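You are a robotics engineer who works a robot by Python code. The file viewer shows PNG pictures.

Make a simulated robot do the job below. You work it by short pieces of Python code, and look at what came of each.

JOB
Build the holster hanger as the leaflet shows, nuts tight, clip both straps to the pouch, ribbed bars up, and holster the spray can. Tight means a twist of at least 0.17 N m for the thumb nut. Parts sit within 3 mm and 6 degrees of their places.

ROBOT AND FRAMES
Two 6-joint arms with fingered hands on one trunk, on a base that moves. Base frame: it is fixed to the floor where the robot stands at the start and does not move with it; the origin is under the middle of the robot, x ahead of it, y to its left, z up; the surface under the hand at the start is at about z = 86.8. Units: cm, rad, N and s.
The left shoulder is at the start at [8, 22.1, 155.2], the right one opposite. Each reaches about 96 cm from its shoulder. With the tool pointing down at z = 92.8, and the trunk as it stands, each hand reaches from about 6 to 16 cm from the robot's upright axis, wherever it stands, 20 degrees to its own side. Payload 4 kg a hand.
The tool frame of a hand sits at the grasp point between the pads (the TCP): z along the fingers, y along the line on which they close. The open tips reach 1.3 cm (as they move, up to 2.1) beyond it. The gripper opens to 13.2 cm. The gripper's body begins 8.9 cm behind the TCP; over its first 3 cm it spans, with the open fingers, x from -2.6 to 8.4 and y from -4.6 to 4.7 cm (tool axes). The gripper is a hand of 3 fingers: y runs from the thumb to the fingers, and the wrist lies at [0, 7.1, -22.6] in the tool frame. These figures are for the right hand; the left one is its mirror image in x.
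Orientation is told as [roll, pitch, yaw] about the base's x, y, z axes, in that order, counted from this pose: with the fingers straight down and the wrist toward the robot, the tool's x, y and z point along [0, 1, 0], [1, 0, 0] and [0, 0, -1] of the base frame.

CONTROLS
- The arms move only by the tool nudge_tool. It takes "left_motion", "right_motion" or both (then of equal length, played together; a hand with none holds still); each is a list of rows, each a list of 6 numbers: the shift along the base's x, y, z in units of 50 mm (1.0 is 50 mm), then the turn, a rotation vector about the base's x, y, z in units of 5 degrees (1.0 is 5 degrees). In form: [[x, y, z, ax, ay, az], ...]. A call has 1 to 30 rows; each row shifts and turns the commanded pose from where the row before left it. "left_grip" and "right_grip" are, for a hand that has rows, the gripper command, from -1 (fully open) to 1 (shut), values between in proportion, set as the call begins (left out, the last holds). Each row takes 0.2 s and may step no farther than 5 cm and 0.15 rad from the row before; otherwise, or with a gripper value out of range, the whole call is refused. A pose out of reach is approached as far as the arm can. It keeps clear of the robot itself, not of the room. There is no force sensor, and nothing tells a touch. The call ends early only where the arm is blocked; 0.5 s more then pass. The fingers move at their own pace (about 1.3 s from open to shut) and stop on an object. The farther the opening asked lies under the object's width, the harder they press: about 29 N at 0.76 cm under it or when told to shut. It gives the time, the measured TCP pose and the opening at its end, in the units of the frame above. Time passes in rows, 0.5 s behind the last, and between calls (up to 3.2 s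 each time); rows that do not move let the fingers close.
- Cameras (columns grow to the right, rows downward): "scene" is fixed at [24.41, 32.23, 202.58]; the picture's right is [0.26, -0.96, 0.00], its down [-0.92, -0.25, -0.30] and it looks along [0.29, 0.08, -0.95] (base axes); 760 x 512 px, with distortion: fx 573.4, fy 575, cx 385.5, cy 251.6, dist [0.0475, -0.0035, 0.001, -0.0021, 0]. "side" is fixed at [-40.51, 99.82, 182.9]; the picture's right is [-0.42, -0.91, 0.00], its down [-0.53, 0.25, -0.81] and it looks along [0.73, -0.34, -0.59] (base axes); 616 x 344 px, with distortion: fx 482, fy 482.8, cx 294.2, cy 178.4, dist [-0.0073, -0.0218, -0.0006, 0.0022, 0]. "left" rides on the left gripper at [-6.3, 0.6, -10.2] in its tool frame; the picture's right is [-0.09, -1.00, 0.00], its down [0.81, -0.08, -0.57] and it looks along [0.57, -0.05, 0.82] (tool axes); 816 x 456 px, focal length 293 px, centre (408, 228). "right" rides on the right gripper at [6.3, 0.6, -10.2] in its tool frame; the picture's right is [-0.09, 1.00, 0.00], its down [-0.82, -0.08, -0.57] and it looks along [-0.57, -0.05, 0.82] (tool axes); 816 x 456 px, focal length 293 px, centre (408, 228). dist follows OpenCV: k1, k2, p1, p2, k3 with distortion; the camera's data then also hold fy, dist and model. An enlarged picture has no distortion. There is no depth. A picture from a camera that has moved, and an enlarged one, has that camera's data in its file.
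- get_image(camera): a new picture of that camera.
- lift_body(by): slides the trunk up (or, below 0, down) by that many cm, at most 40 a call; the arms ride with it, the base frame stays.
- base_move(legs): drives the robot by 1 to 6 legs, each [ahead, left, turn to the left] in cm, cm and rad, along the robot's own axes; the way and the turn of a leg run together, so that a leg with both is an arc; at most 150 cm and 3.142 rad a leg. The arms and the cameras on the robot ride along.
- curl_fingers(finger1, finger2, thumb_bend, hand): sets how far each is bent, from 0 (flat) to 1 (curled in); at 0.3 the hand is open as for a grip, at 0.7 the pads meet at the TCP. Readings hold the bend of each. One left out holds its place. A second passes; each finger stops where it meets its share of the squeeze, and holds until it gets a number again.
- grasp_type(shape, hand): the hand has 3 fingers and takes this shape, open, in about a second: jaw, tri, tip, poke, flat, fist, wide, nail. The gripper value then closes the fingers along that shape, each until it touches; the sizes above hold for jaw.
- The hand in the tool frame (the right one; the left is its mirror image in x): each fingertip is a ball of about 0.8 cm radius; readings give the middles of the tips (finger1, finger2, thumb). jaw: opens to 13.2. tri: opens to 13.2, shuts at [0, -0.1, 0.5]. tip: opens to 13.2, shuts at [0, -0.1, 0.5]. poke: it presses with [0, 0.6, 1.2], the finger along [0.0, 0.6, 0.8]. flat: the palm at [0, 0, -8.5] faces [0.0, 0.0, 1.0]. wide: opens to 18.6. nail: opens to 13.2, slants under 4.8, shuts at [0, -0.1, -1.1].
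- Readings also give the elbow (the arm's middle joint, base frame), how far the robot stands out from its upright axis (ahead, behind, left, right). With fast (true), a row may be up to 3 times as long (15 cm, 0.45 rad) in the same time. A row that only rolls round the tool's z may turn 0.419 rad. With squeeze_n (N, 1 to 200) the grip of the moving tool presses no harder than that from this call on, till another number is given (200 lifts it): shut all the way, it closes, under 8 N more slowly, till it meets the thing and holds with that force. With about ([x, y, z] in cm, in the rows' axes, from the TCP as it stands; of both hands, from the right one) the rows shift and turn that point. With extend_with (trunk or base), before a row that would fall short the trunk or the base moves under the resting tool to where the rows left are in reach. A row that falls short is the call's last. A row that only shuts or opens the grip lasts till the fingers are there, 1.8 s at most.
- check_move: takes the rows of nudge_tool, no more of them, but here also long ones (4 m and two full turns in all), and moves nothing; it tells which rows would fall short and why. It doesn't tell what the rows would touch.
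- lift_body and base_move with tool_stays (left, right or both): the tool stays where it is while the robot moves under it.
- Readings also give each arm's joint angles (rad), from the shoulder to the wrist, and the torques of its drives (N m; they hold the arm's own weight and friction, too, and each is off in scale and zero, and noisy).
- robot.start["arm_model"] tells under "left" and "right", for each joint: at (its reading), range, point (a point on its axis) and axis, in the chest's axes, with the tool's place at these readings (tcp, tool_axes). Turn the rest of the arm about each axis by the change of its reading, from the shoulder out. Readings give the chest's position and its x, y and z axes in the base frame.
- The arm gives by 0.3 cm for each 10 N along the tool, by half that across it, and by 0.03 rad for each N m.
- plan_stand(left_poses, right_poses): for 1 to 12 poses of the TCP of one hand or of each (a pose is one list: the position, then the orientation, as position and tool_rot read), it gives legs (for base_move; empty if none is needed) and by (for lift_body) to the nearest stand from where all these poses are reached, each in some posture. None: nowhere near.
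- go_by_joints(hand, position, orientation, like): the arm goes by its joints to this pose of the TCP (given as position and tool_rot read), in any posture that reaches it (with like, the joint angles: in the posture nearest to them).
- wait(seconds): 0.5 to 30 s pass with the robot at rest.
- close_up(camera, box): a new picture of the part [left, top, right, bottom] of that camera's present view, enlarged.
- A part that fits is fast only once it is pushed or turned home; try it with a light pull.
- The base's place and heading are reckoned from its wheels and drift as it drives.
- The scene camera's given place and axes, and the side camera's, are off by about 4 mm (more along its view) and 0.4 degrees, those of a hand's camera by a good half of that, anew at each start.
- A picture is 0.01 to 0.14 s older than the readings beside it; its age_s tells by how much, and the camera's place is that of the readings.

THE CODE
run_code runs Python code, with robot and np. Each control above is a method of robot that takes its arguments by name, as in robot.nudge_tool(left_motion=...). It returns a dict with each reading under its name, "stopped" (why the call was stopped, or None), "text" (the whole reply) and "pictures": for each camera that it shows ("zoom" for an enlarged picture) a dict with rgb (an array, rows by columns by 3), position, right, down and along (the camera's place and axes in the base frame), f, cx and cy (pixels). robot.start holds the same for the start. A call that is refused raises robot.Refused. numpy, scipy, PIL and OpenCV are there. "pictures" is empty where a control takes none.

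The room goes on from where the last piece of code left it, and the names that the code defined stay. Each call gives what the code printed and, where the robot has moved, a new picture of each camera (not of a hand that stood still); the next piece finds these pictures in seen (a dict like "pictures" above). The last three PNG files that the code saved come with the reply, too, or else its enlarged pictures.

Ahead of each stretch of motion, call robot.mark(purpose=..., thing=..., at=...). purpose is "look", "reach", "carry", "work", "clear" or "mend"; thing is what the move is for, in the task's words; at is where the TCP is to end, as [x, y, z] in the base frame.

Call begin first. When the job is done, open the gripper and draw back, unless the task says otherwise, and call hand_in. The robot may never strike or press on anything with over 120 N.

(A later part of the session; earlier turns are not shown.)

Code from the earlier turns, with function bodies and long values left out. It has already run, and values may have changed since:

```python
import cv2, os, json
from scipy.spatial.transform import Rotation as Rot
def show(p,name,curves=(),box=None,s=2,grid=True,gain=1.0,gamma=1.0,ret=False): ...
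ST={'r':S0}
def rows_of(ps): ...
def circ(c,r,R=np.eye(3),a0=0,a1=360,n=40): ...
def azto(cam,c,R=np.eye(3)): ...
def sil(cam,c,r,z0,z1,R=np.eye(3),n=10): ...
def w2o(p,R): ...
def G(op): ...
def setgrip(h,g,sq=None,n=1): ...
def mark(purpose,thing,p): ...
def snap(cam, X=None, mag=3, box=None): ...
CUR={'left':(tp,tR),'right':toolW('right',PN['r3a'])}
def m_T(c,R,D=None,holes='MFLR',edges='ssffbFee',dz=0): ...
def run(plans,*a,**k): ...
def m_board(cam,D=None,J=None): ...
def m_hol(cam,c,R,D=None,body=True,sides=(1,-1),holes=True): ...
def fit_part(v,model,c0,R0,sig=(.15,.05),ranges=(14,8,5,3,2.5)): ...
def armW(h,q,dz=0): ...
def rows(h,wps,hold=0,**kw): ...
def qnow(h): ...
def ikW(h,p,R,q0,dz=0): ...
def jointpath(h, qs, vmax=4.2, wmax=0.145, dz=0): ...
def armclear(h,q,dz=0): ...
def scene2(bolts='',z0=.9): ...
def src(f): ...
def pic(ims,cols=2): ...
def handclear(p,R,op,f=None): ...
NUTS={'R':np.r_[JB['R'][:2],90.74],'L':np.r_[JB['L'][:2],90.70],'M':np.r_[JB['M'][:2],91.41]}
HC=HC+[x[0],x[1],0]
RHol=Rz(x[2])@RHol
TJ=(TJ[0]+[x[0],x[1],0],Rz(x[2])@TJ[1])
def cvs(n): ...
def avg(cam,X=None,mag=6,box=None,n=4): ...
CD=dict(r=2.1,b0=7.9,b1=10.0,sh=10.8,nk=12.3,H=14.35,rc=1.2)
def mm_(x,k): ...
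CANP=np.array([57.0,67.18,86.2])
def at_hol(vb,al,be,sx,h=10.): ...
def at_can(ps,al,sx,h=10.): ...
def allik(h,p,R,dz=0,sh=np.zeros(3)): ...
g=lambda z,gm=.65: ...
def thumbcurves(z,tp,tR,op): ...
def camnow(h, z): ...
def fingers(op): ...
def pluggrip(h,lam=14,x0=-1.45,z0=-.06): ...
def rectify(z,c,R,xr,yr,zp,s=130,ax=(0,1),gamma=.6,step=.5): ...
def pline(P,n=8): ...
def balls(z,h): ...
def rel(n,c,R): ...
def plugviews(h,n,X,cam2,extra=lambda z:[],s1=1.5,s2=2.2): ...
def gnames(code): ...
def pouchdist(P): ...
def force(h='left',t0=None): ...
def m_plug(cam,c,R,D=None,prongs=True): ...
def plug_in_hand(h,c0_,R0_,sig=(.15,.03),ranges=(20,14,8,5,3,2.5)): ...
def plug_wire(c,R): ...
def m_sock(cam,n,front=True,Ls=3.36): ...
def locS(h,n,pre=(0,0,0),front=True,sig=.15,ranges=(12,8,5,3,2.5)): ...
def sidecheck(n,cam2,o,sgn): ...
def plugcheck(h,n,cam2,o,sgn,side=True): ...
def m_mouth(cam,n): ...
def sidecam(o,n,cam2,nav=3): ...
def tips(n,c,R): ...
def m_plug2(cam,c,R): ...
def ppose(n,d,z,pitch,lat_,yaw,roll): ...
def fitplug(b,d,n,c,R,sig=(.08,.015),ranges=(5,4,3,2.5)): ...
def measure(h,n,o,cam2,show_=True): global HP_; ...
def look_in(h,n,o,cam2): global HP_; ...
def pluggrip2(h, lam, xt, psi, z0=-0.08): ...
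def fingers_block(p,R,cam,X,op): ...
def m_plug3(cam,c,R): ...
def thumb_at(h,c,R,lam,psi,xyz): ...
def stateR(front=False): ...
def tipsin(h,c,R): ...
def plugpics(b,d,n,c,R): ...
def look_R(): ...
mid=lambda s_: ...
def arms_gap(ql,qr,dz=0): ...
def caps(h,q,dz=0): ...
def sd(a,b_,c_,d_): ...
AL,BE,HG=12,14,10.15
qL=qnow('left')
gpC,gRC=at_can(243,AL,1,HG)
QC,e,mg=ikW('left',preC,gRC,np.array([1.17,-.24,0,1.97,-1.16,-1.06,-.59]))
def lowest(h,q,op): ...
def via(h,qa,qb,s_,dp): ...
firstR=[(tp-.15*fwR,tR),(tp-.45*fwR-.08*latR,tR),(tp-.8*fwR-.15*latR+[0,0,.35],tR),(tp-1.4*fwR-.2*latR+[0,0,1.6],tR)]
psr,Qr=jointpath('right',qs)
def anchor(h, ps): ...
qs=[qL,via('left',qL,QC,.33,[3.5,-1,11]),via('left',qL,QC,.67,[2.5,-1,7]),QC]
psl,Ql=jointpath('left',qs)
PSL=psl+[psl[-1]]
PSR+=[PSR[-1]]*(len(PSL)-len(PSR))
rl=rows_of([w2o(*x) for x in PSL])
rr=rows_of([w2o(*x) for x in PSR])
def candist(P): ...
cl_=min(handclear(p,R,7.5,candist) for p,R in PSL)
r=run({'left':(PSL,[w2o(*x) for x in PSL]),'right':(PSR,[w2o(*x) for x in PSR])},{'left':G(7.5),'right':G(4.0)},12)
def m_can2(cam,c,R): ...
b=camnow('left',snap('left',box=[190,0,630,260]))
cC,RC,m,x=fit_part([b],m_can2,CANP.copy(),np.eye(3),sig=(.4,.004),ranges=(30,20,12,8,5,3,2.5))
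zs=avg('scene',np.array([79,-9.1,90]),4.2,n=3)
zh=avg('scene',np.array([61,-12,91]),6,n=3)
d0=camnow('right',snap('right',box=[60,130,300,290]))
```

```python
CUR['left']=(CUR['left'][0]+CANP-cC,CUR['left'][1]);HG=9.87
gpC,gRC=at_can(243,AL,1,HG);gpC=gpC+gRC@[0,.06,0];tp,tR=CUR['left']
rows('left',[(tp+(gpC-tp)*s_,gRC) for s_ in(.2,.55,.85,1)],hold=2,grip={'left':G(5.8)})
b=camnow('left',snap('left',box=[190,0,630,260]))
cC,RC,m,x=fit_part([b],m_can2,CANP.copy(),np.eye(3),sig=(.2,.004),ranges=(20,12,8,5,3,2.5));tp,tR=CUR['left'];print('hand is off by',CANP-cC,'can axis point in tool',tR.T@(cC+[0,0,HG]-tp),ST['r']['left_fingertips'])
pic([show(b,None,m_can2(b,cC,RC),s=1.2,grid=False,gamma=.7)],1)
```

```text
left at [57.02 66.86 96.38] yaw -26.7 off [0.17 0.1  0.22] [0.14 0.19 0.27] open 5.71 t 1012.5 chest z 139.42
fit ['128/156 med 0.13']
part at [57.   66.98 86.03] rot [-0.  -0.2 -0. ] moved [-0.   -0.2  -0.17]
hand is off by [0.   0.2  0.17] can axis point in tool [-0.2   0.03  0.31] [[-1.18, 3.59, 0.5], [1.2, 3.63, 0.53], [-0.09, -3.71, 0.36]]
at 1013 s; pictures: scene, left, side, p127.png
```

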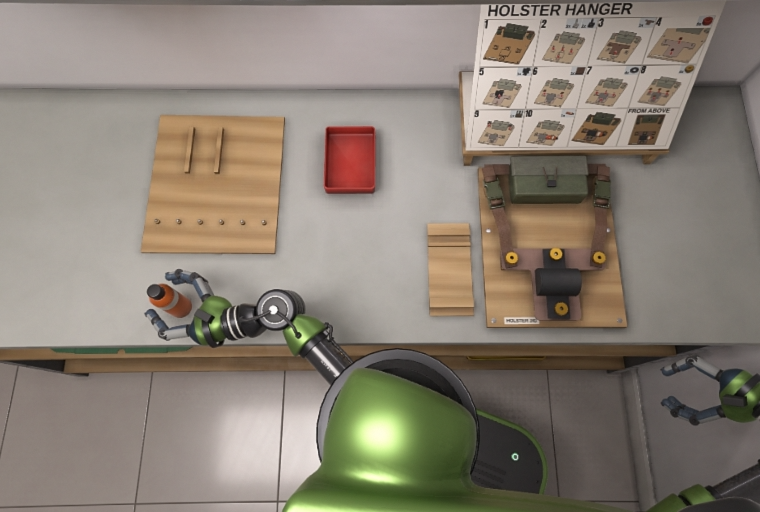

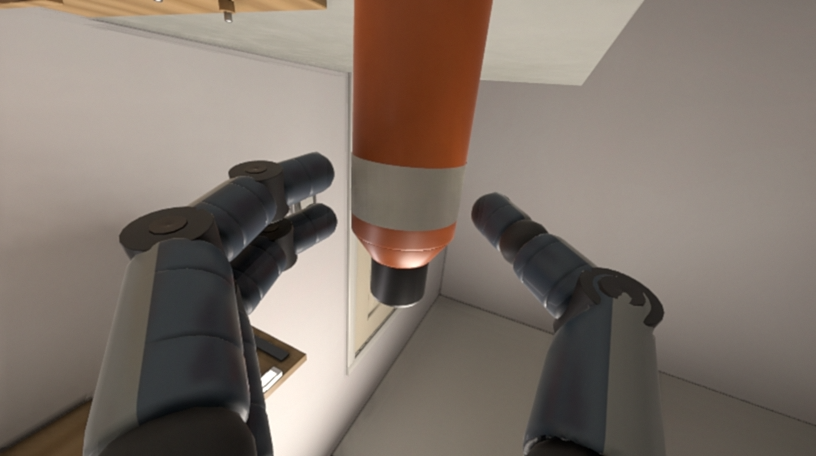

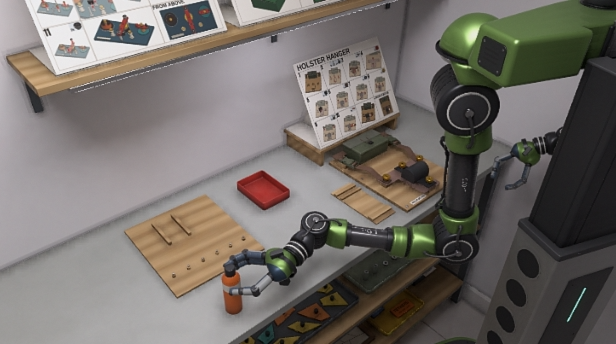

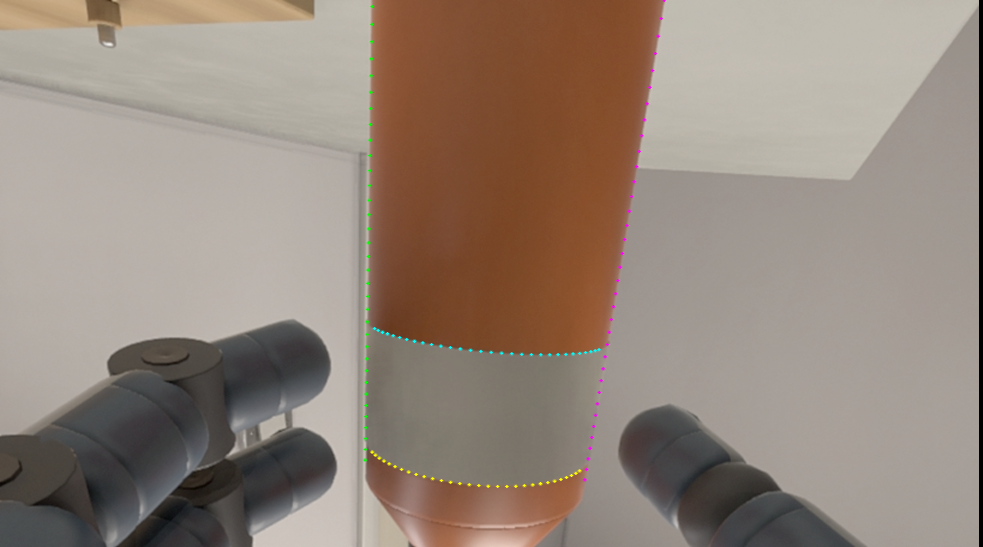

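```python
CUR['left']=(CUR['left'][0]+CANP-cC,CUR['left'][1]);tp,tR=CUR['left']
rows('left',[(tp+[0,0,-.2]-.05*tR[:,2],tR)],hold=0)
setgrip('left',1,sq=18,n=2)
b=camnow('left',snap('left',box=[190,0,630,320]))
def m_can2(cam,c,R):
    D=CD;a=azto(cam,c+R@[0,0,9],R);Zc=lambda h:c+R@[0,0,h]
    return list(sil(cam,c,D['r'],2,7.4,R,n=40))+[circ(Zc(D['b0']),D['r'],R,a-55,a+55,30),circ(Zc(D['b1']),D['r'],R,a-55,a+55,30)]+list(sil(cam,c,D['rc'],13,13.9,R,n=14))
cC,RC,m,x=fit_part([b],m_can2,CANP.copy(),np.eye(3),sig=(.15,.01),ranges=(20,12,8,5,3,2.5));tp,tR=CUR['left'];HCAN=(tR.T@(cC-tp),tR.T@RC)
print('tips in can frame',tipsin('left',cC,RC))
pic([show(b,None,m_can2(b,cC,RC),s=1.2,grid=False,gamma=.7)],1)
```

```text
left at [56.96 66.81 96.08] yaw -26.7 off [ 0.13 -0.11 -0.06] [0.08 0.09 0.27] open 5.73 t 1013.1 chest z 139.42
left open 3.99 [[-1.14, 2.83, 0.55], [1.26, 2.83, 0.4], [0.01, -2.64, 0.28]] [0.58, 0.58, 0.58]
fit ['155/168 med 0.12']
part at [57.03 67.26 86.29] rot [ 0.3 -0.  -0. ] moved [0.03 0.08 0.09]
tips in can frame [array([ 2.46, -1.32,  8.63]), array([ 2.62, -0.99, 11.01]), array([-2.42,  1.15,  9.8 ])]
at 1015 s; pictures: scene, left, side, p128.png
```

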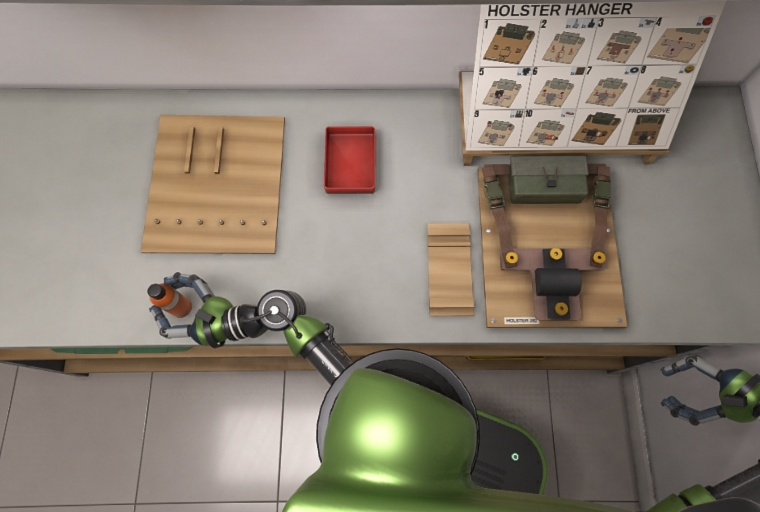

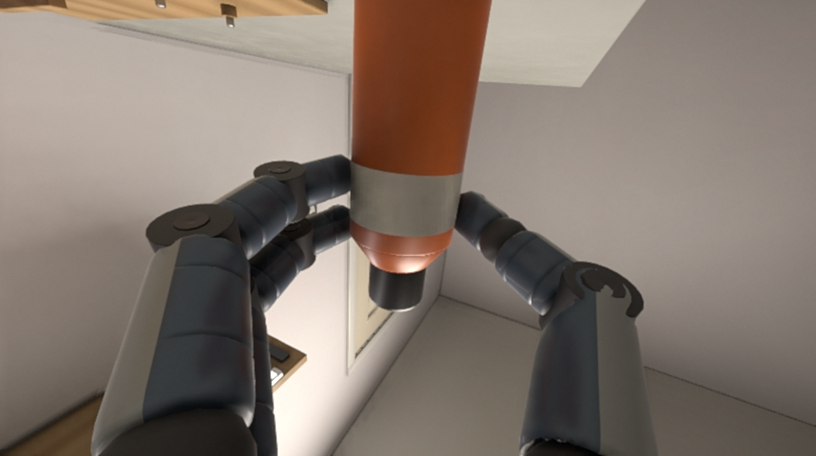

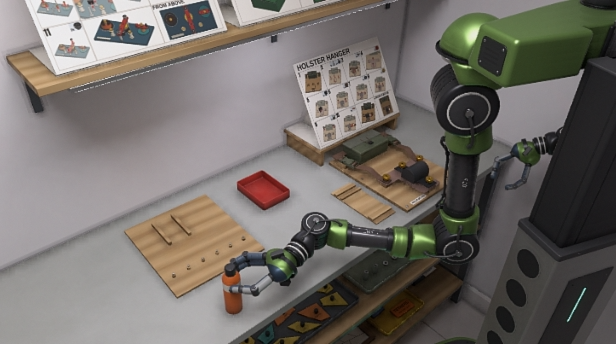

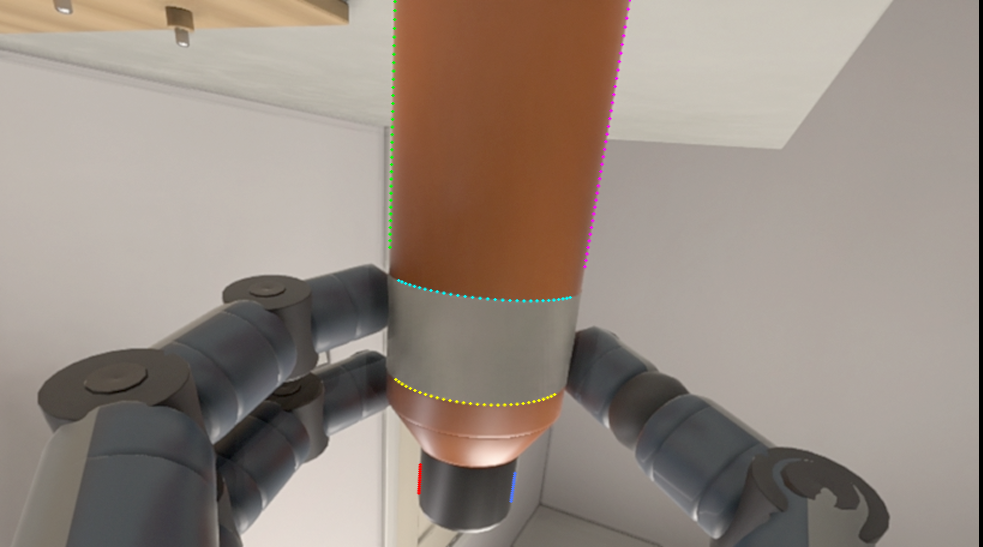

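```python
def side_curves(cam):
    cs=[]
    for n_ in 'R':
        top=np.array(NUTS[n_]);cs+=list(sil(cam,top-[0,0,.7],1.21,0.05,.62,n=8))
    J=m_board(cam);return cs+J+m_T(*TJ,holes='')[:0]
vsR=[camnow('right',snap('right',box=bx_)) for bx_ in([60,130,300,290],[0,60,260,210])]
T1=m_T(*TJ,holes='');print(len(T1),[ (k_[0].round(1),k_[-1].round(1)) for k_ in T1]);print([ (k_[0].round(1),k_[-1].round(1)) for k_ in m_board(vsR[0])],NUTS)
pic([show(z_,None,side_curves(z_)+T1,s=2,grid=False,gamma=.6) for z_ in vsR],1)
```

```text
8 [(array([55. , -4.6, 88.5]), array([63.2, -4.6, 88.5])), (array([64.1, -3.7, 88.5]), array([64.1,  0.1, 88.5])), (array([65.4,  1.4, 88.5]), array([67.4,  1.4, 88.5])), (array([ 55. , -13.8,  88.5]), array([ 63.2, -13.8,  88.5])), (array([ 64.1, -14.7,  88.5]), array([ 64.1, -18.5,  88.5])), (array([ 65.4, -19.8,  88.5]), array([ 67.4, -19.8,  88.5])), (array([ 68.7, -18.5,  88.5]), array([68.7,  0.1, 88.5])), (array([ 53.7, -12.5,  88.5]), array([53.7, -5.9, 88.5]))]
[(array([ 52.6, -22.3,  87.2]), array([52.5,  4. , 87.2])), (array([ 53.4, -23.1,  87.2]), array([ 78.9, -23.1,  87.2])), (array([53.4,  4.8, 87.2]), array([78.8,  4.9, 87.2])), (array([54.3,  3.3, 87.4]), array([53.4,  3.6, 87.4])), (array([ 54.2, -22. ,  87.4]), array([ 53.5, -21.5,  87.4])), (array([73.4,  3.2, 87.4]), array([72.7,  3.8, 87.4])), (array([ 73.3, -22.1,  87.4]), array([ 72.8, -21.3,  87.4]))] {'R': array([ 66.1 , -17.96,  90.74]), 'L': array([66.08, -0.34, 90.7 ]), 'M': array([66.67, -9.17, 91.41]), 'F': array([55.52, -9.13, 91.41])}
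at 1015 s; pictures: p129.png
```

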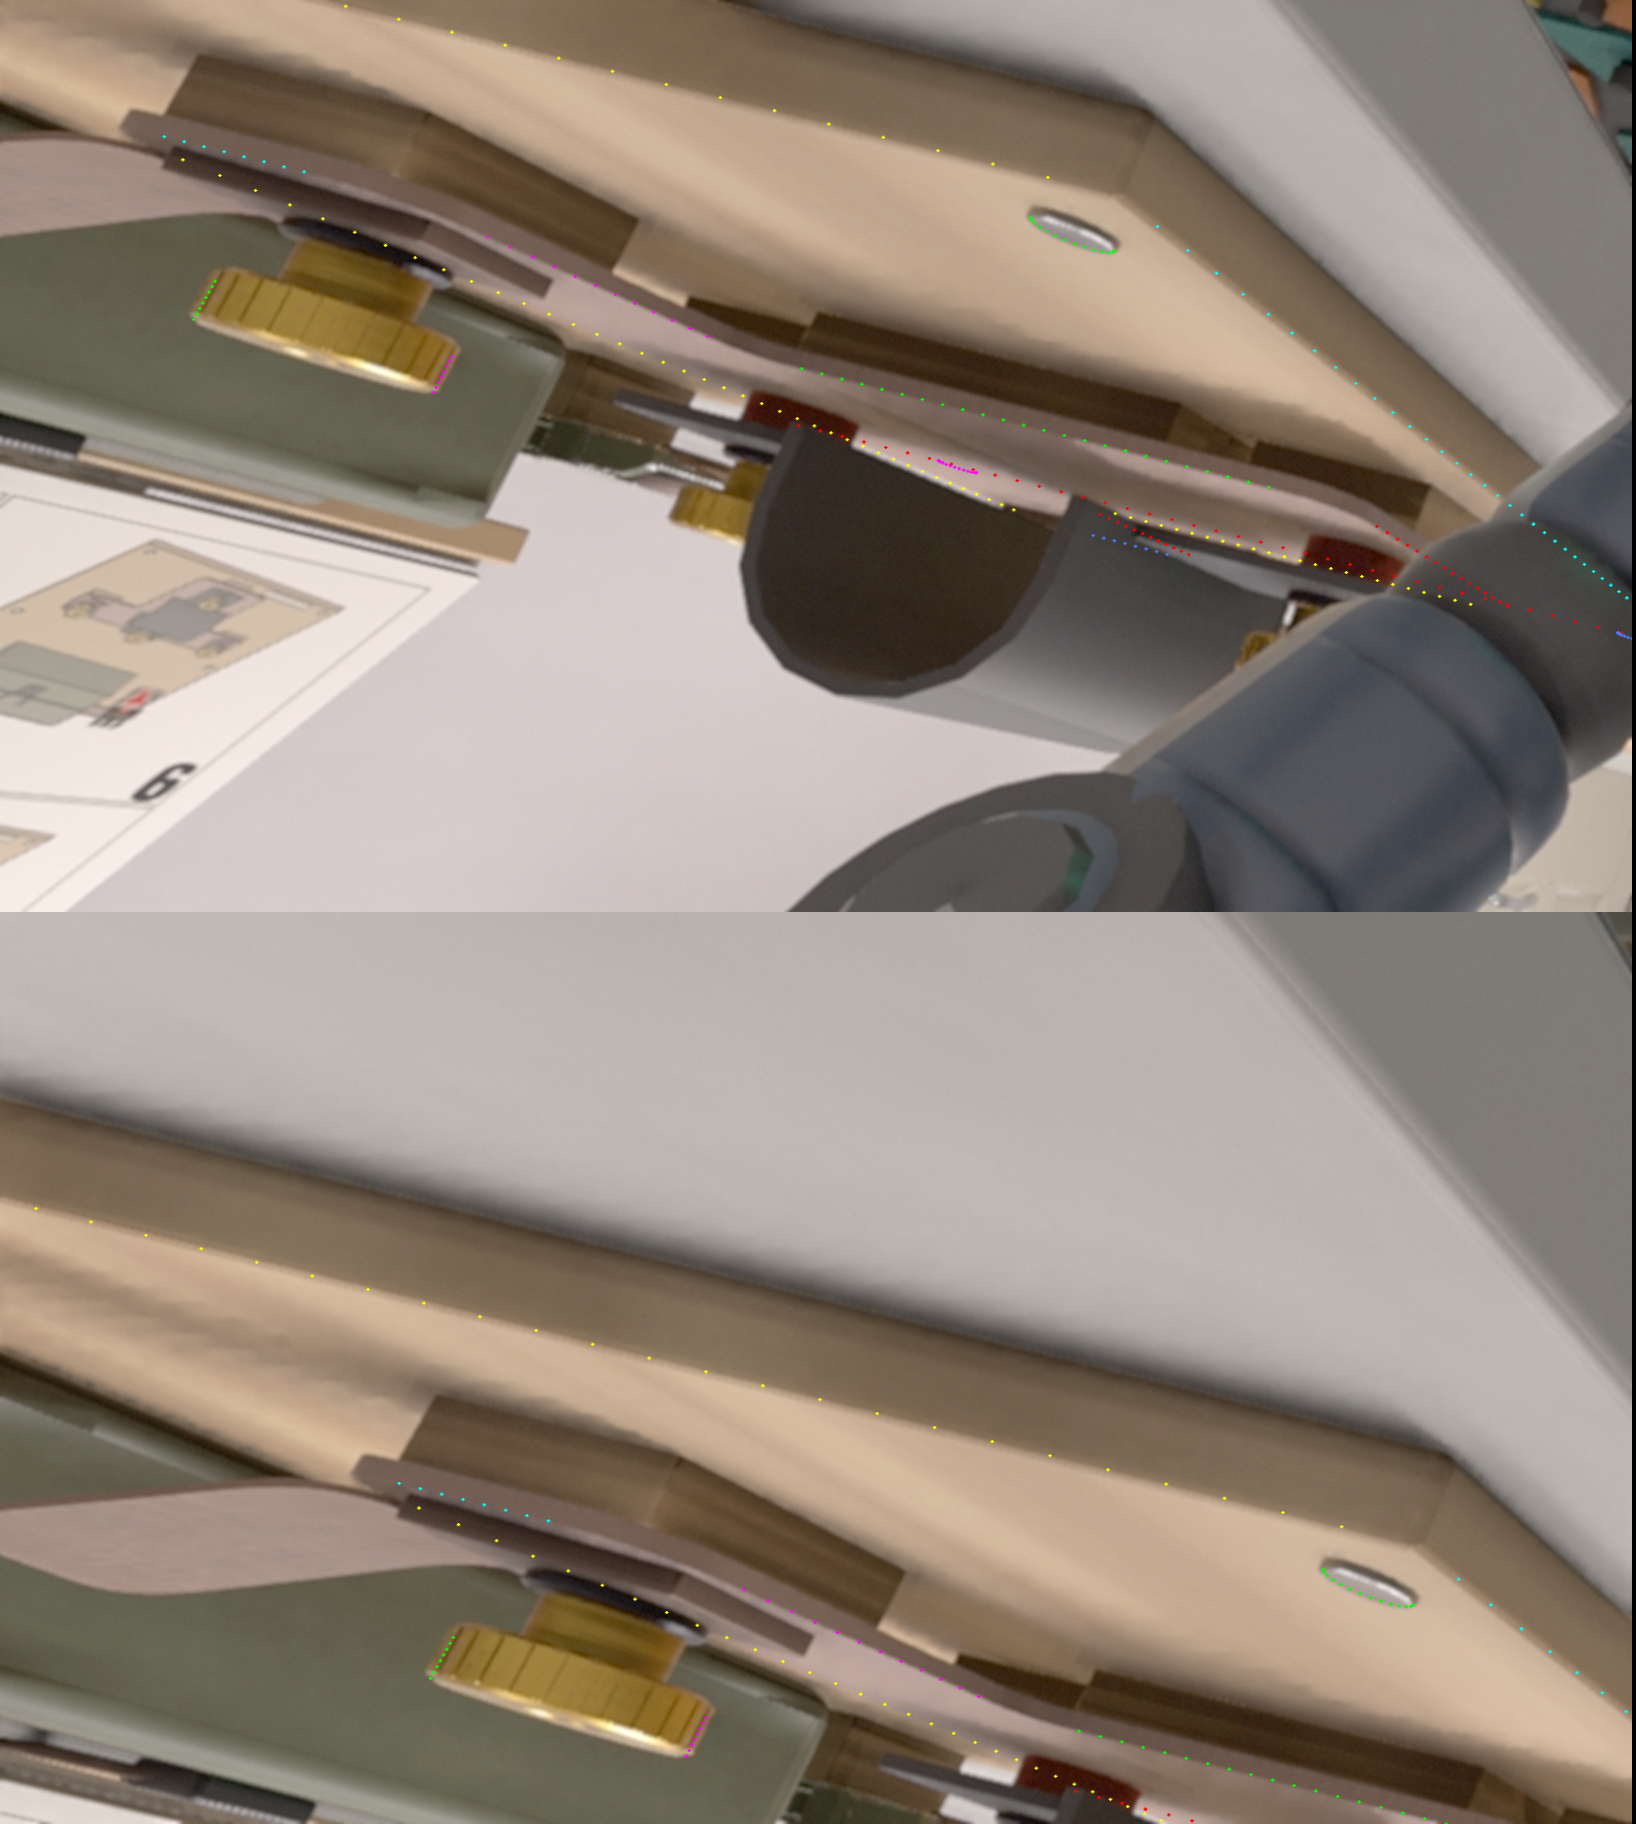

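```python
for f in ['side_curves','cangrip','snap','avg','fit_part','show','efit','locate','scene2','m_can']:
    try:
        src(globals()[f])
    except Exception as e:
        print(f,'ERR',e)
zr=camnow('right',snap('right',None,box=[60,130,300,290])) if False else None
```

```text
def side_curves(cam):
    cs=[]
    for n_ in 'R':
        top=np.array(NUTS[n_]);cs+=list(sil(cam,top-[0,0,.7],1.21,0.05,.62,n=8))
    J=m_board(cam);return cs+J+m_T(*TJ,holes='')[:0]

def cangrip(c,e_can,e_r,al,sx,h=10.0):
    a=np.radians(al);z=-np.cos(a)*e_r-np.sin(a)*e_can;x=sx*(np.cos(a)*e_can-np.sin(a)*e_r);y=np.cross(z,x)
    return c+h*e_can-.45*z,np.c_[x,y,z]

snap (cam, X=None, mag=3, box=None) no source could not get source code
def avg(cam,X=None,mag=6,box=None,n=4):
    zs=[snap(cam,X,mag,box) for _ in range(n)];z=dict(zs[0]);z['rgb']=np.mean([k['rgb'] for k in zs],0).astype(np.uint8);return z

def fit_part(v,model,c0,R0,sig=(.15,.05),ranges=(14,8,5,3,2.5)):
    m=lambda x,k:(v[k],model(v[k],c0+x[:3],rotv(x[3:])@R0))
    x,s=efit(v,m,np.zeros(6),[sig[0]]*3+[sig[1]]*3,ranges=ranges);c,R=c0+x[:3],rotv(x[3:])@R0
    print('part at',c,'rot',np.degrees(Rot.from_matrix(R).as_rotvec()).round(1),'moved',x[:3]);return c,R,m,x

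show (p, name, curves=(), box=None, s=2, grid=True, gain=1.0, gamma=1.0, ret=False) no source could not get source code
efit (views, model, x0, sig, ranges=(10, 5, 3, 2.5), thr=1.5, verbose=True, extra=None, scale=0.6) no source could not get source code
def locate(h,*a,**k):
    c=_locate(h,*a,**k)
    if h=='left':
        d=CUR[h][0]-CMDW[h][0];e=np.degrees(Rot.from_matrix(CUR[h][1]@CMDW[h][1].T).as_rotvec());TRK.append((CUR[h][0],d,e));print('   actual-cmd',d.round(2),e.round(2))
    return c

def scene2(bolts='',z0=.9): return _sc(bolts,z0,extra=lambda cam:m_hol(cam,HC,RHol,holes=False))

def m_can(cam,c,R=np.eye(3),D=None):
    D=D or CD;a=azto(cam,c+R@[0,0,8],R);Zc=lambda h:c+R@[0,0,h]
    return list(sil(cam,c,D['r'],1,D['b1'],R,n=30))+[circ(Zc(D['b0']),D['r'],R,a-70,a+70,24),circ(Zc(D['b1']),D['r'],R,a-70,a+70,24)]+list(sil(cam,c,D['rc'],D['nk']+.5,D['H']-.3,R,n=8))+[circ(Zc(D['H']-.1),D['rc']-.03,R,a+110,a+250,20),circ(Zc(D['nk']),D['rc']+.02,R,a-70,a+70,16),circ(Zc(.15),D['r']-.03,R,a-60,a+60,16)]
at 1015 s; pictures: none, as the robot has not moved
```

```python
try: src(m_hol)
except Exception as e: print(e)
print(HC,RHol)
zr=camnow('right',avg('right',None,box=[60,130,300,290]))
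zs=avg('scene',np.array([61,-12,91.]),mag=5)
a=show(zr,None,[],s=1.5,grid=False,ret=True,gamma=.7)
b=show(zs,None,m_hol(zs,HC,RHol,holes=False),s=1.5,grid=False,ret=True,gamma=.7)
pic([np.asarray(a)[::-1,::-1],b],1)
```

```text
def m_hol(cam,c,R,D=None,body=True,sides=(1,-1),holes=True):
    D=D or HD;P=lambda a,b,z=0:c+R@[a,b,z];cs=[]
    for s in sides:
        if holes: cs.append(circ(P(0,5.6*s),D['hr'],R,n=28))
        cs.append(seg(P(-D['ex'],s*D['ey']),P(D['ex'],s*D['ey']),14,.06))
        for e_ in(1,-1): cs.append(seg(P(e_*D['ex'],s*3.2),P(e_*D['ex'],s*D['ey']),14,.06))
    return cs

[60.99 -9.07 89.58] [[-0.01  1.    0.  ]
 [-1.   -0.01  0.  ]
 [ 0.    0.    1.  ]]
at 1015 s; pictures: p130.png
```

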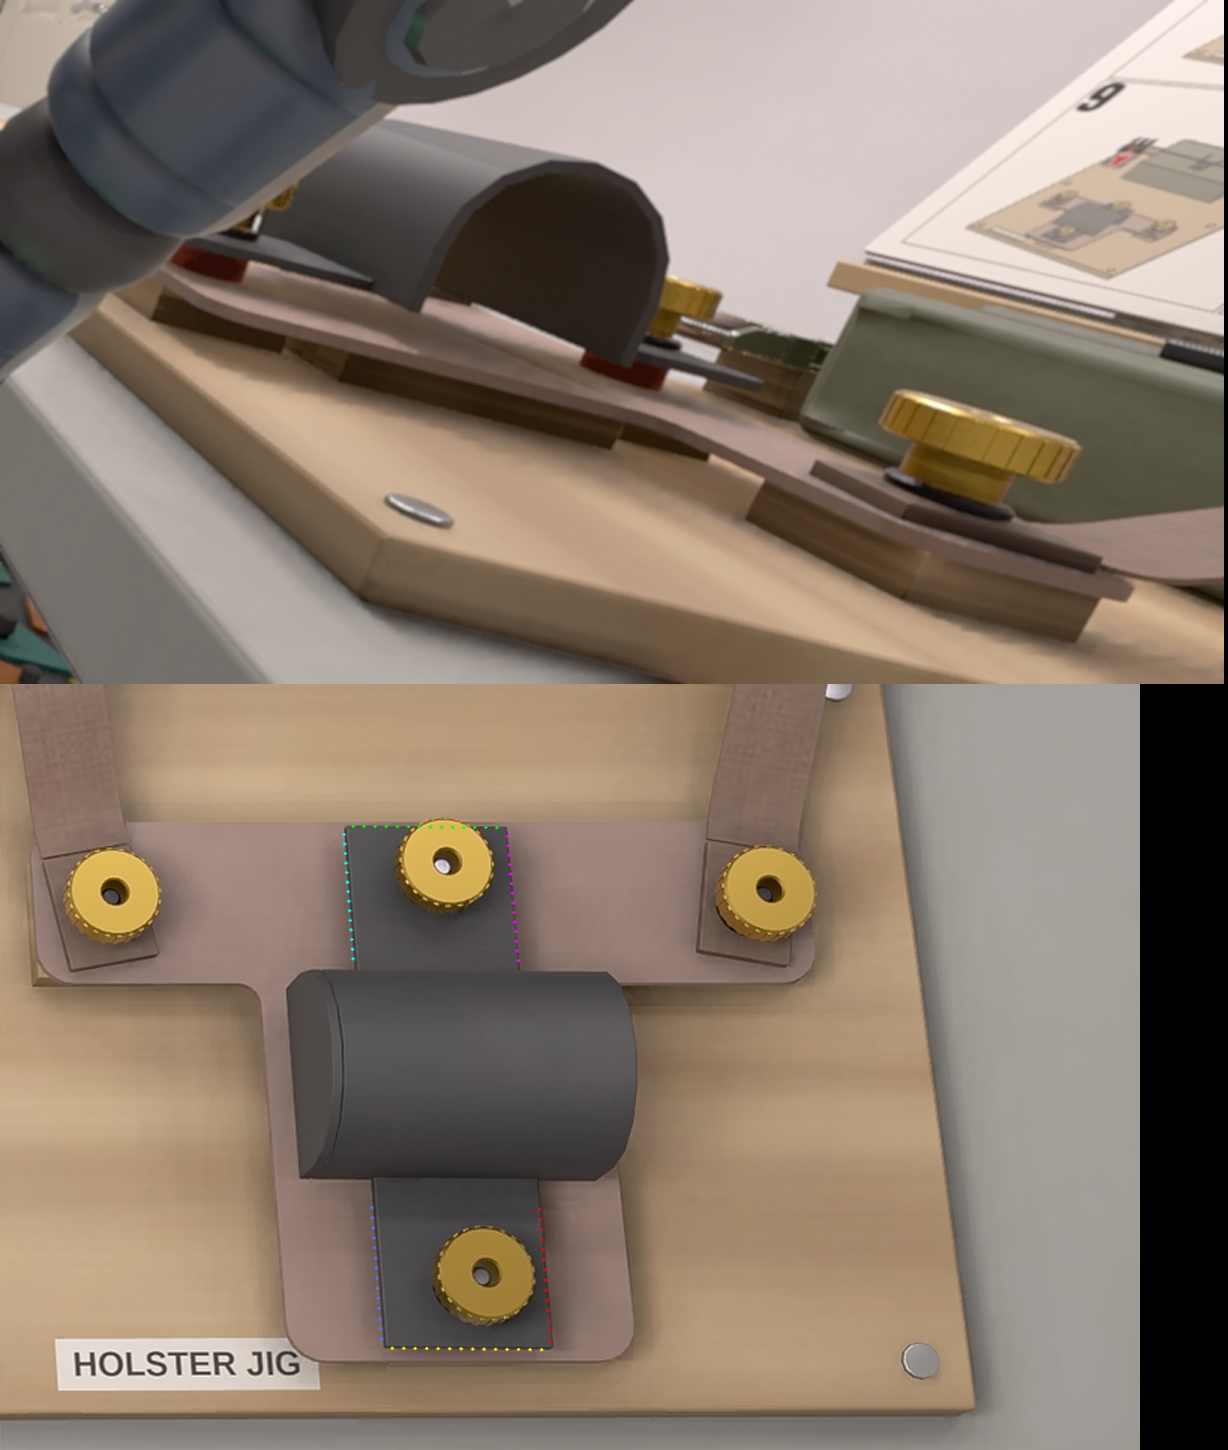

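```python
zr=camnow('right',avg('right',None,box=[140,180,260,270],n=6))
print(zr['position'])
im=rectify(zr,np.array([61.,0,90.75]),np.eye(3),(-3.5,3.5),(-3,3.3),-13.0,s=140,ax=(0,2),gamma=.55)
im=im.copy()
cv2.circle(im,(int(3.5*140),int(3.3*140)),int(2.195*140),(255,0,0),1)
pic([im],1)
```

```text
[ 40.04 -40.38  92.63]
at 1015 s; pictures: p131.png
```

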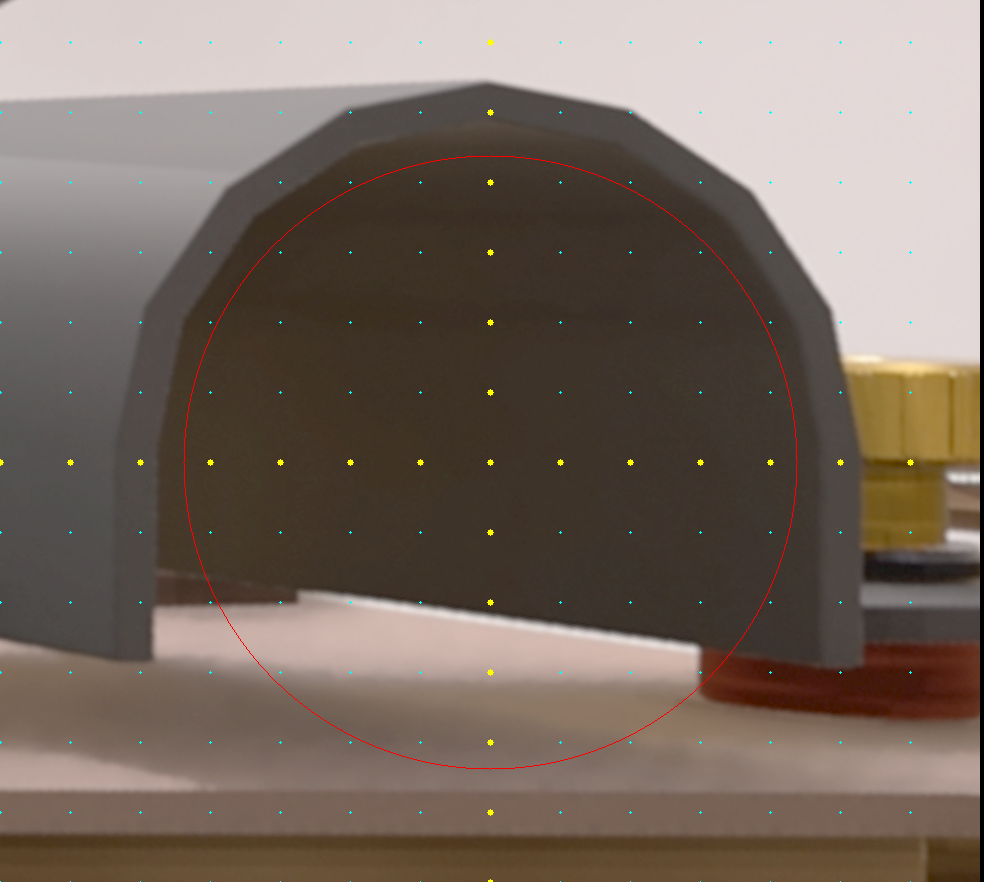

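```python
eC=RHol[:,0].copy();print(eC,np.degrees(np.arctan2(eC[0],-eC[1])))
MOUTH=np.array([60.98,-13.0,90.82])
def canpose(Xb,e=None,be=14.,held=None):
    held=held or HCAN;e=eC if e is None else e/np.linalg.norm(e)
    b=np.radians(be);er=np.array([-np.sin(b),0,np.cos(b)]);er-=e*(er@e);er/=np.linalg.norm(er)
    et=held[1][:,2];rt=np.array([0,0,-1.]);rt=rt-et*(rt@et);rt/=np.linalg.norm(rt)
    R=np.c_[e,er,np.cross(e,er)]@np.c_[et,rt,np.cross(et,rt)].T
    return np.array(Xb)-R@held[0],R
def canlow(q):
    tp,tR,_=armW('left',q);c=tp+tR@HCAN[0];e=tR@HCAN[1][:,2];k=2.195*np.sqrt(max(0,1-e[2]**2))
    return min(c[2]-k,(c+e*10.7)[2]-k),c
q0=qnow('left');p0,R0_=CUR['left']
print('model vs CUR',armW('left',q0)[0]-p0)
X1=MOUTH+eC*2.0+[0,0,1.2]
pA,RA_=canpose(X1)
qA,e,mg=ikW('left',pA,RA_,np.array([-0.9,0.5,0,1.2,-1.0,-1.6,-2.0]));print(pA,qA,e,mg)
pB,RB_=canpose(MOUTH+eC*3.0+[0,0,7.]);qB,e,mg=ikW('left',pB,RB_,qA);print(pB,qB,e,mg)
pE,RE_=canpose(MOUTH-eC*7.7);qE,e,mg=ikW('left',pE,RE_,qA);print(pE,qE,e,mg)
pm,Rm,_=armW('left',q0)
qU,e,mg=ikW('left',pm+[0,-.3,5],Rm,q0);print(qU,e,mg)
for s_ in np.linspace(0,1,11):
    q=qU+(qB-qU)*s_;tp,tR,P=armW('left',q);print(round(s_,1),tp.round(1),round(lowest('left',q,4),1),round(canlow(q)[0],1),canlow(q)[1].round(1),(tR@HCAN[1][:,2]).round(2),'elbow',P[3].round(0))
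```

```text
[-0.01 -1.    0.  ] -0.7506339975638776
model vs CUR [-0.13 -0.23  0.15]
[ 60.78 -24.86  92.37] [-0.9   0.52  0.    1.26 -0.95 -1.6  -2.06] 2.2378124349350615e-05 0.4077337454204015
[ 60.77 -25.86  98.17] [-0.91  0.57  0.    1.34 -0.96 -1.68 -2.16] 3.4326099621739145e-08 0.3269336971551411
[ 60.91 -15.16  91.17] [-0.84  0.26  0.    1.62 -0.94 -1.61 -2.17] 8.148799109923829e-07 0.3994975733750108
[ 1.12 -0.25  0.    2.04 -1.28 -1.12 -0.46] 1.5140557988451544e-08 0.5257022229634418
0.0 [ 56.7  66.4 101.3] 94.9 91.4 [56.9 66.7 91.4] [-0.   -0.01  1.  ] elbow [ 36.  28. 101.]
0.1 [66.1 62.  99.2] 94.3 89.1 [65.  61.8 89.4] [0.14 0.04 0.99] elbow [ 40.  29. 101.]
0.2 [74.6 55.2 97.4] 94.1 87.2 [71.9 55.  87.9] [0.3  0.04 0.95] elbow [ 43.  28. 101.]
0.3 [81.4 46.4 95.9] 93.0 86.0 [77.2 46.8 87. ] [ 0.45 -0.02  0.89] elbow [ 47.  26. 101.]
0.4 [86.1 36.  94.8] 91.9 85.4 [80.7 37.5 86.7] [ 0.57 -0.14  0.81] elbow [ 50.  23. 102.]
0.5 [88.3 24.6 94.2] 91.2 85.5 [82.2 27.5 87. ] [ 0.65 -0.3   0.7 ] elbow [ 53.  18. 102.]
0.6 [87.8 12.7 94. ] 91.0 86.2 [81.6 17.5 88. ] [ 0.65 -0.49  0.58] elbow [ 54.  13. 104.]
0.7 [84.6  1.1 94.3] 91.5 87.6 [78.9  7.7 89.6] [ 0.59 -0.68  0.44] elbow [ 53.   7. 105.]
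0.8 [78.7 -9.6 95. ] 92.5 89.7 [74.5 -1.3 91.8] [ 0.45 -0.84  0.3 ] elbow [ 51.   1. 106.]
0.9 [ 70.7 -18.7  96.4] 94.0 92.4 [68.4 -9.3 94.6] [ 0.24 -0.96  0.15] elbow [ 48.  -5. 108.]
1.0 [ 60.8 -25.9  98.2] 95.8 95.6 [ 60.9 -16.   97.8] [-0.01 -1.    0.  ] elbow [ 42. -10. 110.]
at 1015 s; pictures: none, as the robot has not moved
```

```python
from scipy.spatial.transform import Slerp
def shaped(bu,bz):
    qs=[qU];pa,Ra,_=armW('left',qU);pb,Rb,_=armW('left',qB);out=[]
    sl=Slerp([0,1],Rot.from_matrix([Ra,Rb]))
    for s_ in np.linspace(0,1,11)[1:]:
        p=pa+(pb-pa)*s_+np.array([bu,0,bz])*np.sin(np.pi*s_);R=sl(s_).as_matrix()
        q,e,mg=ikW('left',p,R,qs[-1]);qs.append(q);out.append((round(s_,1),p.round(1),q.round(2),round(e,4),round(mg,2),round(lowest('left',q,4),1),round(canlow(q)[0],1),canlow(q)[1].round(1)))
    return qs,out
print(np.degrees(np.linalg.norm(Rot.from_matrix(armW('left',qB)[1]@armW('left',qU)[1].T).as_rotvec())))
for bu,bz in[(6,5),(10,5)]:
    qs,out=shaped(bu,bz);print(bu,bz)
    for o in out: print(*o)
```

```text
151.91355253623973
6 5
0.1 [ 59.   57.2 102.5] [ 0.87 -0.41  0.    2.18 -1.42 -1.17 -0.55] 0.0 0.39 96.6 92.4 [57.5 58.3 92.8]
0.2 [ 61.   47.9 103.6] [ 0.53 -0.52  0.    2.28 -1.53 -1.32 -0.68] 0.0 0.29 98.5 93.6 [58.2 50.1 94.4]
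0.3 [ 62.8  38.7 104.4] [ 0.12 -0.54  0.    2.33 -1.6  -1.53 -0.9 ] 0.0 0.23 100.7 94.8 [58.8 42.1 96. ]
0.4 [ 64.   29.5 104.8] [-0.23 -0.46  0.    2.34 -1.64 -1.69 -1.18] 0.0 0.22 101.1 96.0 [59.4 34.2 97.5]
0.5 [ 64.7  20.3 104.7] [-0.48 -0.33  0.    2.31 -1.64 -1.76 -1.47] 0.0 0.25 101.0 96.9 [59.9 26.3 98.7]
0.6 [ 64.8  11.  104.2] [-0.65 -0.17  0.    2.23 -1.59 -1.78 -1.72] 0.0 0.23 100.6 97.5 [60.2 18.3 99.4]
0.7 [ 64.4   1.8 103.2] [-0.76 -0.    0.    2.1  -1.48 -1.78 -1.91] 0.0 0.22 99.8 97.6 [60.4 10.2 99.7]
0.8 [ 63.5  -7.4 101.7] [-0.83  0.17  0.    1.92 -1.33 -1.78 -2.04] 0.0 0.23 98.8 97.4 [60.6  1.8 99.5]
0.9 [ 62.2 -16.6 100. ] [-0.88  0.36  0.    1.67 -1.16 -1.75 -2.12] 0.0 0.25 97.3 96.7 [60.7 -6.9 98.9]
1.0 [ 60.8 -25.9  98.2] [-0.91  0.57  0.    1.34 -0.96 -1.68 -2.16] 0.0 0.33 95.8 95.6 [ 60.9 -16.   97.8]
10 5
0.1 [ 60.2  57.2 102.5] [ 0.85 -0.38  0.    2.16 -1.42 -1.2  -0.55] 0.0 0.41 96.6 92.4 [58.8 58.3 92.8]
0.2 [ 63.4  47.9 103.6] [ 0.51 -0.45  0.    2.24 -1.52 -1.34 -0.71] 0.0 0.33 98.5 93.6 [60.5 50.1 94.4]
0.3 [ 66.   38.7 104.4] [ 0.16 -0.44  0.    2.28 -1.59 -1.49 -0.94] 0.0 0.29 100.7 94.8 [62.1 42.1 96. ]
0.4 [ 67.8  29.5 104.8] [-0.14 -0.37  0.    2.28 -1.61 -1.6  -1.21] 0.0 0.29 101.1 96.0 [63.2 34.2 97.5]
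0.5 [ 68.7  20.3 104.7] [-0.37 -0.25  0.    2.24 -1.6  -1.65 -1.48] 0.0 0.32 101.0 96.9 [63.9 26.3 98.7]
0.6 [ 68.7  11.  104.2] [-0.55 -0.11  0.    2.17 -1.54 -1.69 -1.72] 0.0 0.32 100.6 97.5 [64.  18.3 99.4]
0.7 [ 67.6   1.8 103.2] [-0.68  0.04  0.    2.05 -1.44 -1.71 -1.91] 0.0 0.29 99.8 97.6 [63.7 10.2 99.7]
0.8 [ 65.8  -7.4 101.7] [-0.78  0.2   0.    1.89 -1.31 -1.73 -2.05] 0.0 0.27 98.8 97.4 [63.   1.8 99.5]
0.9 [ 63.5 -16.6 100. ] [-0.85  0.37  0.    1.66 -1.15 -1.73 -2.13] 0.0 0.28 97.3 96.7 [62.  -6.9 98.9]
1.0 [ 60.8 -25.9  98.2] [-0.91  0.57  0.    1.34 -0.96 -1.68 -2.16] 0.0 0.33 95.8 95.6 [ 60.9 -16.   97.8]
at 1015 s; pictures: none, as the robot has not moved
```

```python
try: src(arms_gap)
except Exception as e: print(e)
qs,out=shaped(8,5)
# full path in poses: lift, arc, descent
pa,Ra,_=armW('left',qU);pb,Rb,_=armW('left',qB)
off0=CUR['left'][0]-armW('left',q0)[0];dR0=CUR['left'][1]@armW('left',q0)[1].T
pL,RL=CUR['left']
X1=MOUTH+eC*2.0+[0,0,.9];pA,RA_=canpose(X1)
sl=Slerp([0,1],Rot.from_matrix([RL,RA_]))
from scipy.interpolate import make_interp_spline
K=np.array([pL,pL+[0,-.1,2.0],pL+[.3,-1.5,5.0],[61.5,50,103.6],[66.5,22,104.8],[65,-6,102],[61.3,-24,98.5],pA+[0,-.6,2.8],pA])
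SR=np.array([0,0,.01,.18,.48,.79,.985,1,1])
from scipy.interpolate import PchipInterpolator
d=np.r_[0,np.cumsum(np.linalg.norm(np.diff(K,axis=0),axis=1))]
fp=PchipInterpolator(d,K);fr=PchipInterpolator(d,SR)
S=np.linspace(0,d[-1],2000);PP=fp(S);RR_=np.clip(fr(S),0,1)
ang=np.linalg.norm(Rot.from_matrix(RA_@RL.T).as_rotvec())
dl=np.linalg.norm(np.diff(PP,axis=0),axis=1);da=np.diff(RR_)*ang
vm=np.minimum(4.4,np.minimum(1.0+.5*S[1:],.9+.45*(d[-1]-S[1:])))
cost=np.r_[0,np.cumsum(np.maximum(dl/vm,da/.135))];n=int(np.ceil(cost[-1]));idx=[int(np.argmin(abs(cost-x))) for x in np.linspace(0,cost[-1],n+1)]
PSC=[(PP[i],sl(RR_[i]).as_matrix()) for i in idx];print(len(PSC)-1,'rows')
q=q0;qr=qnow('right')
for p,R in PSC:
    q,e,mg=ikW('left',p,R,q)
    try: g=arms_gap(q,qr)
    except Exception as ex: g=str(ex)
    print(p.round(1),q.round(2),round(e,3),round(mg,2),round(lowest('left',q,4),1),round(canlow(q)[0],1),canlow(q)[1].round(1),np.round(g,1) if not isinstance(g,str) else g)
z=snap('scene',None,box=[0,0,760,512]);pic([z['rgb']],1)
```

```text
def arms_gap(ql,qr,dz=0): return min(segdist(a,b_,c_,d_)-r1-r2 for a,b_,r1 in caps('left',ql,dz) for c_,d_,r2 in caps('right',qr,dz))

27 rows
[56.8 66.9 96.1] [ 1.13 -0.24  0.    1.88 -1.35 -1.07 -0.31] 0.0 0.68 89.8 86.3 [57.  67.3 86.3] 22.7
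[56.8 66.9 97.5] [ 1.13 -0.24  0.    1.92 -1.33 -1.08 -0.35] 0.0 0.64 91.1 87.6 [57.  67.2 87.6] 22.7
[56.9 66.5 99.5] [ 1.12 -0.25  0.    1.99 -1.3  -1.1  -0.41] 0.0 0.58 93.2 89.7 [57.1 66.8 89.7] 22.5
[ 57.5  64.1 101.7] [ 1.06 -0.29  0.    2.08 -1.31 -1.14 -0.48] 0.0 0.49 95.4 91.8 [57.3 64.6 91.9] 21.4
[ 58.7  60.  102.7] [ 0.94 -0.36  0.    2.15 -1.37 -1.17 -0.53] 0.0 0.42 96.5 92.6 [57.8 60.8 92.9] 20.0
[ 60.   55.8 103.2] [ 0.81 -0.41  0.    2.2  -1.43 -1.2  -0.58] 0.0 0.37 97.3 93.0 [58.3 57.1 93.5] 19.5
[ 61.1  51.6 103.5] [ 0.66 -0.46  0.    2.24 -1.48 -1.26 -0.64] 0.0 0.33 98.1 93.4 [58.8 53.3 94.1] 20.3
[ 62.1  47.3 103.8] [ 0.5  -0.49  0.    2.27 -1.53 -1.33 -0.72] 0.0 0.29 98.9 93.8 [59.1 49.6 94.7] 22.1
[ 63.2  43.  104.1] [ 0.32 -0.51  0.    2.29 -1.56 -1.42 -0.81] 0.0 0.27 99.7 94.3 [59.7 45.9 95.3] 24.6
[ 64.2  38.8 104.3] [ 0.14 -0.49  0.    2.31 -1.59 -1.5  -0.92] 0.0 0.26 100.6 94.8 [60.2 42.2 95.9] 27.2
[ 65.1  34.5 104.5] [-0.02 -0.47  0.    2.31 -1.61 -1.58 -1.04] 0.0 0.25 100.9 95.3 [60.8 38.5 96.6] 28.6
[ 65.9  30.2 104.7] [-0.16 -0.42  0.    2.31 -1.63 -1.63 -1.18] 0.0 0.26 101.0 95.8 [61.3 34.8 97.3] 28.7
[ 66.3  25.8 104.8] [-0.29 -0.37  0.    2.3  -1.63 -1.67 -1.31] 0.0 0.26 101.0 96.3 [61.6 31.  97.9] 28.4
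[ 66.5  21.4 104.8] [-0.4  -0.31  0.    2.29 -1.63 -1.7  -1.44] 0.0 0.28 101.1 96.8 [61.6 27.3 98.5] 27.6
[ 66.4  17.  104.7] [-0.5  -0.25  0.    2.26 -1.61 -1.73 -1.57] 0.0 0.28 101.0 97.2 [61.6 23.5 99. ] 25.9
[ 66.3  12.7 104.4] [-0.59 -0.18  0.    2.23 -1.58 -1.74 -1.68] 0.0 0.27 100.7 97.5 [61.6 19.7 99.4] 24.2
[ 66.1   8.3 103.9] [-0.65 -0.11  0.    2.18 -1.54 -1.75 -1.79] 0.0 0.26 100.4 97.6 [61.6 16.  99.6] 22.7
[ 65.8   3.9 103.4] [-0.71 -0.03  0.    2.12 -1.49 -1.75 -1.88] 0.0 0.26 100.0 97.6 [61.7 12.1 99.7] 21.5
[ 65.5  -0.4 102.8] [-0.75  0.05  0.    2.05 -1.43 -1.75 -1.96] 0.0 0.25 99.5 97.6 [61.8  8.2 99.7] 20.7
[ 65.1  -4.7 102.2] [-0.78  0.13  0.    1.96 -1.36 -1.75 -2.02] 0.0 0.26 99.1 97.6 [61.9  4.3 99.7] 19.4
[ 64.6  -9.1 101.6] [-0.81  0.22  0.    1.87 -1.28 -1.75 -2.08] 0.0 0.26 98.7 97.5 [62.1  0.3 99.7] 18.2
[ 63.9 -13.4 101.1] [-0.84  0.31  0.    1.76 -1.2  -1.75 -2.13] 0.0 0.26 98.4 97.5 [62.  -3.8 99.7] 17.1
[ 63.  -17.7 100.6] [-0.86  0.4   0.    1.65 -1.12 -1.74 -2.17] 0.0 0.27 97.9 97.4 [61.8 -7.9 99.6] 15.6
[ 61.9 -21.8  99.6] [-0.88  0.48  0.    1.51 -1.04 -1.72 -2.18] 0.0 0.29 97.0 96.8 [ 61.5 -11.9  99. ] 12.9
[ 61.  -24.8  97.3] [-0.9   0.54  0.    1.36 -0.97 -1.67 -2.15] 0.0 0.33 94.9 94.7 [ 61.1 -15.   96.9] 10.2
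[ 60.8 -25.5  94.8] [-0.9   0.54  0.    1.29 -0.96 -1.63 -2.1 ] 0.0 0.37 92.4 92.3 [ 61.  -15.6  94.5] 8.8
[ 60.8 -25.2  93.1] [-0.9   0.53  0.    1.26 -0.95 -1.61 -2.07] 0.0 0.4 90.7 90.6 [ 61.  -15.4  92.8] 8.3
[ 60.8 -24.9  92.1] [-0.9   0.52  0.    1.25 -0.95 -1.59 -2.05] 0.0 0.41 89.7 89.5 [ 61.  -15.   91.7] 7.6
at 1015 s; pictures: p132.png
```

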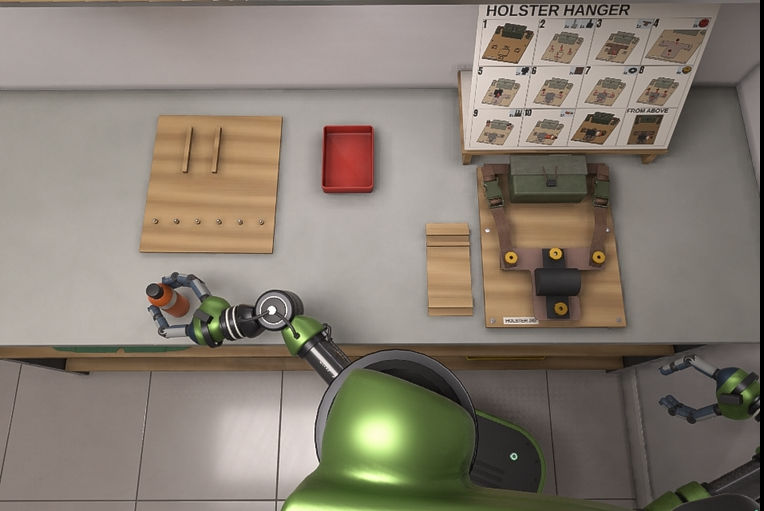

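```python
po=[w2o(*x) for x in PSC]
ck=robot.check_move(left_motion=rows_of(po));print(ck['text'][:400])
```

```text
left hand would fall short: row 5, 6, 7, 8, 9, 10, 11, 12, 13, 14, 15, 16, 17, 18, 19, 20, 21, 22, 23, 24, 25, 26, 27 (row 5: the arm would meet the robot's body; short by 1.7 cm and 0.052 rad; another posture of the arm reaches the last pose; with extend_with the robot looks for a place from which the rows are in reach)
left fingertips at the last pose, as now bent (base frame): [[62.7, -7.3, 91.
at 1015 s; pictures: scene, side
```

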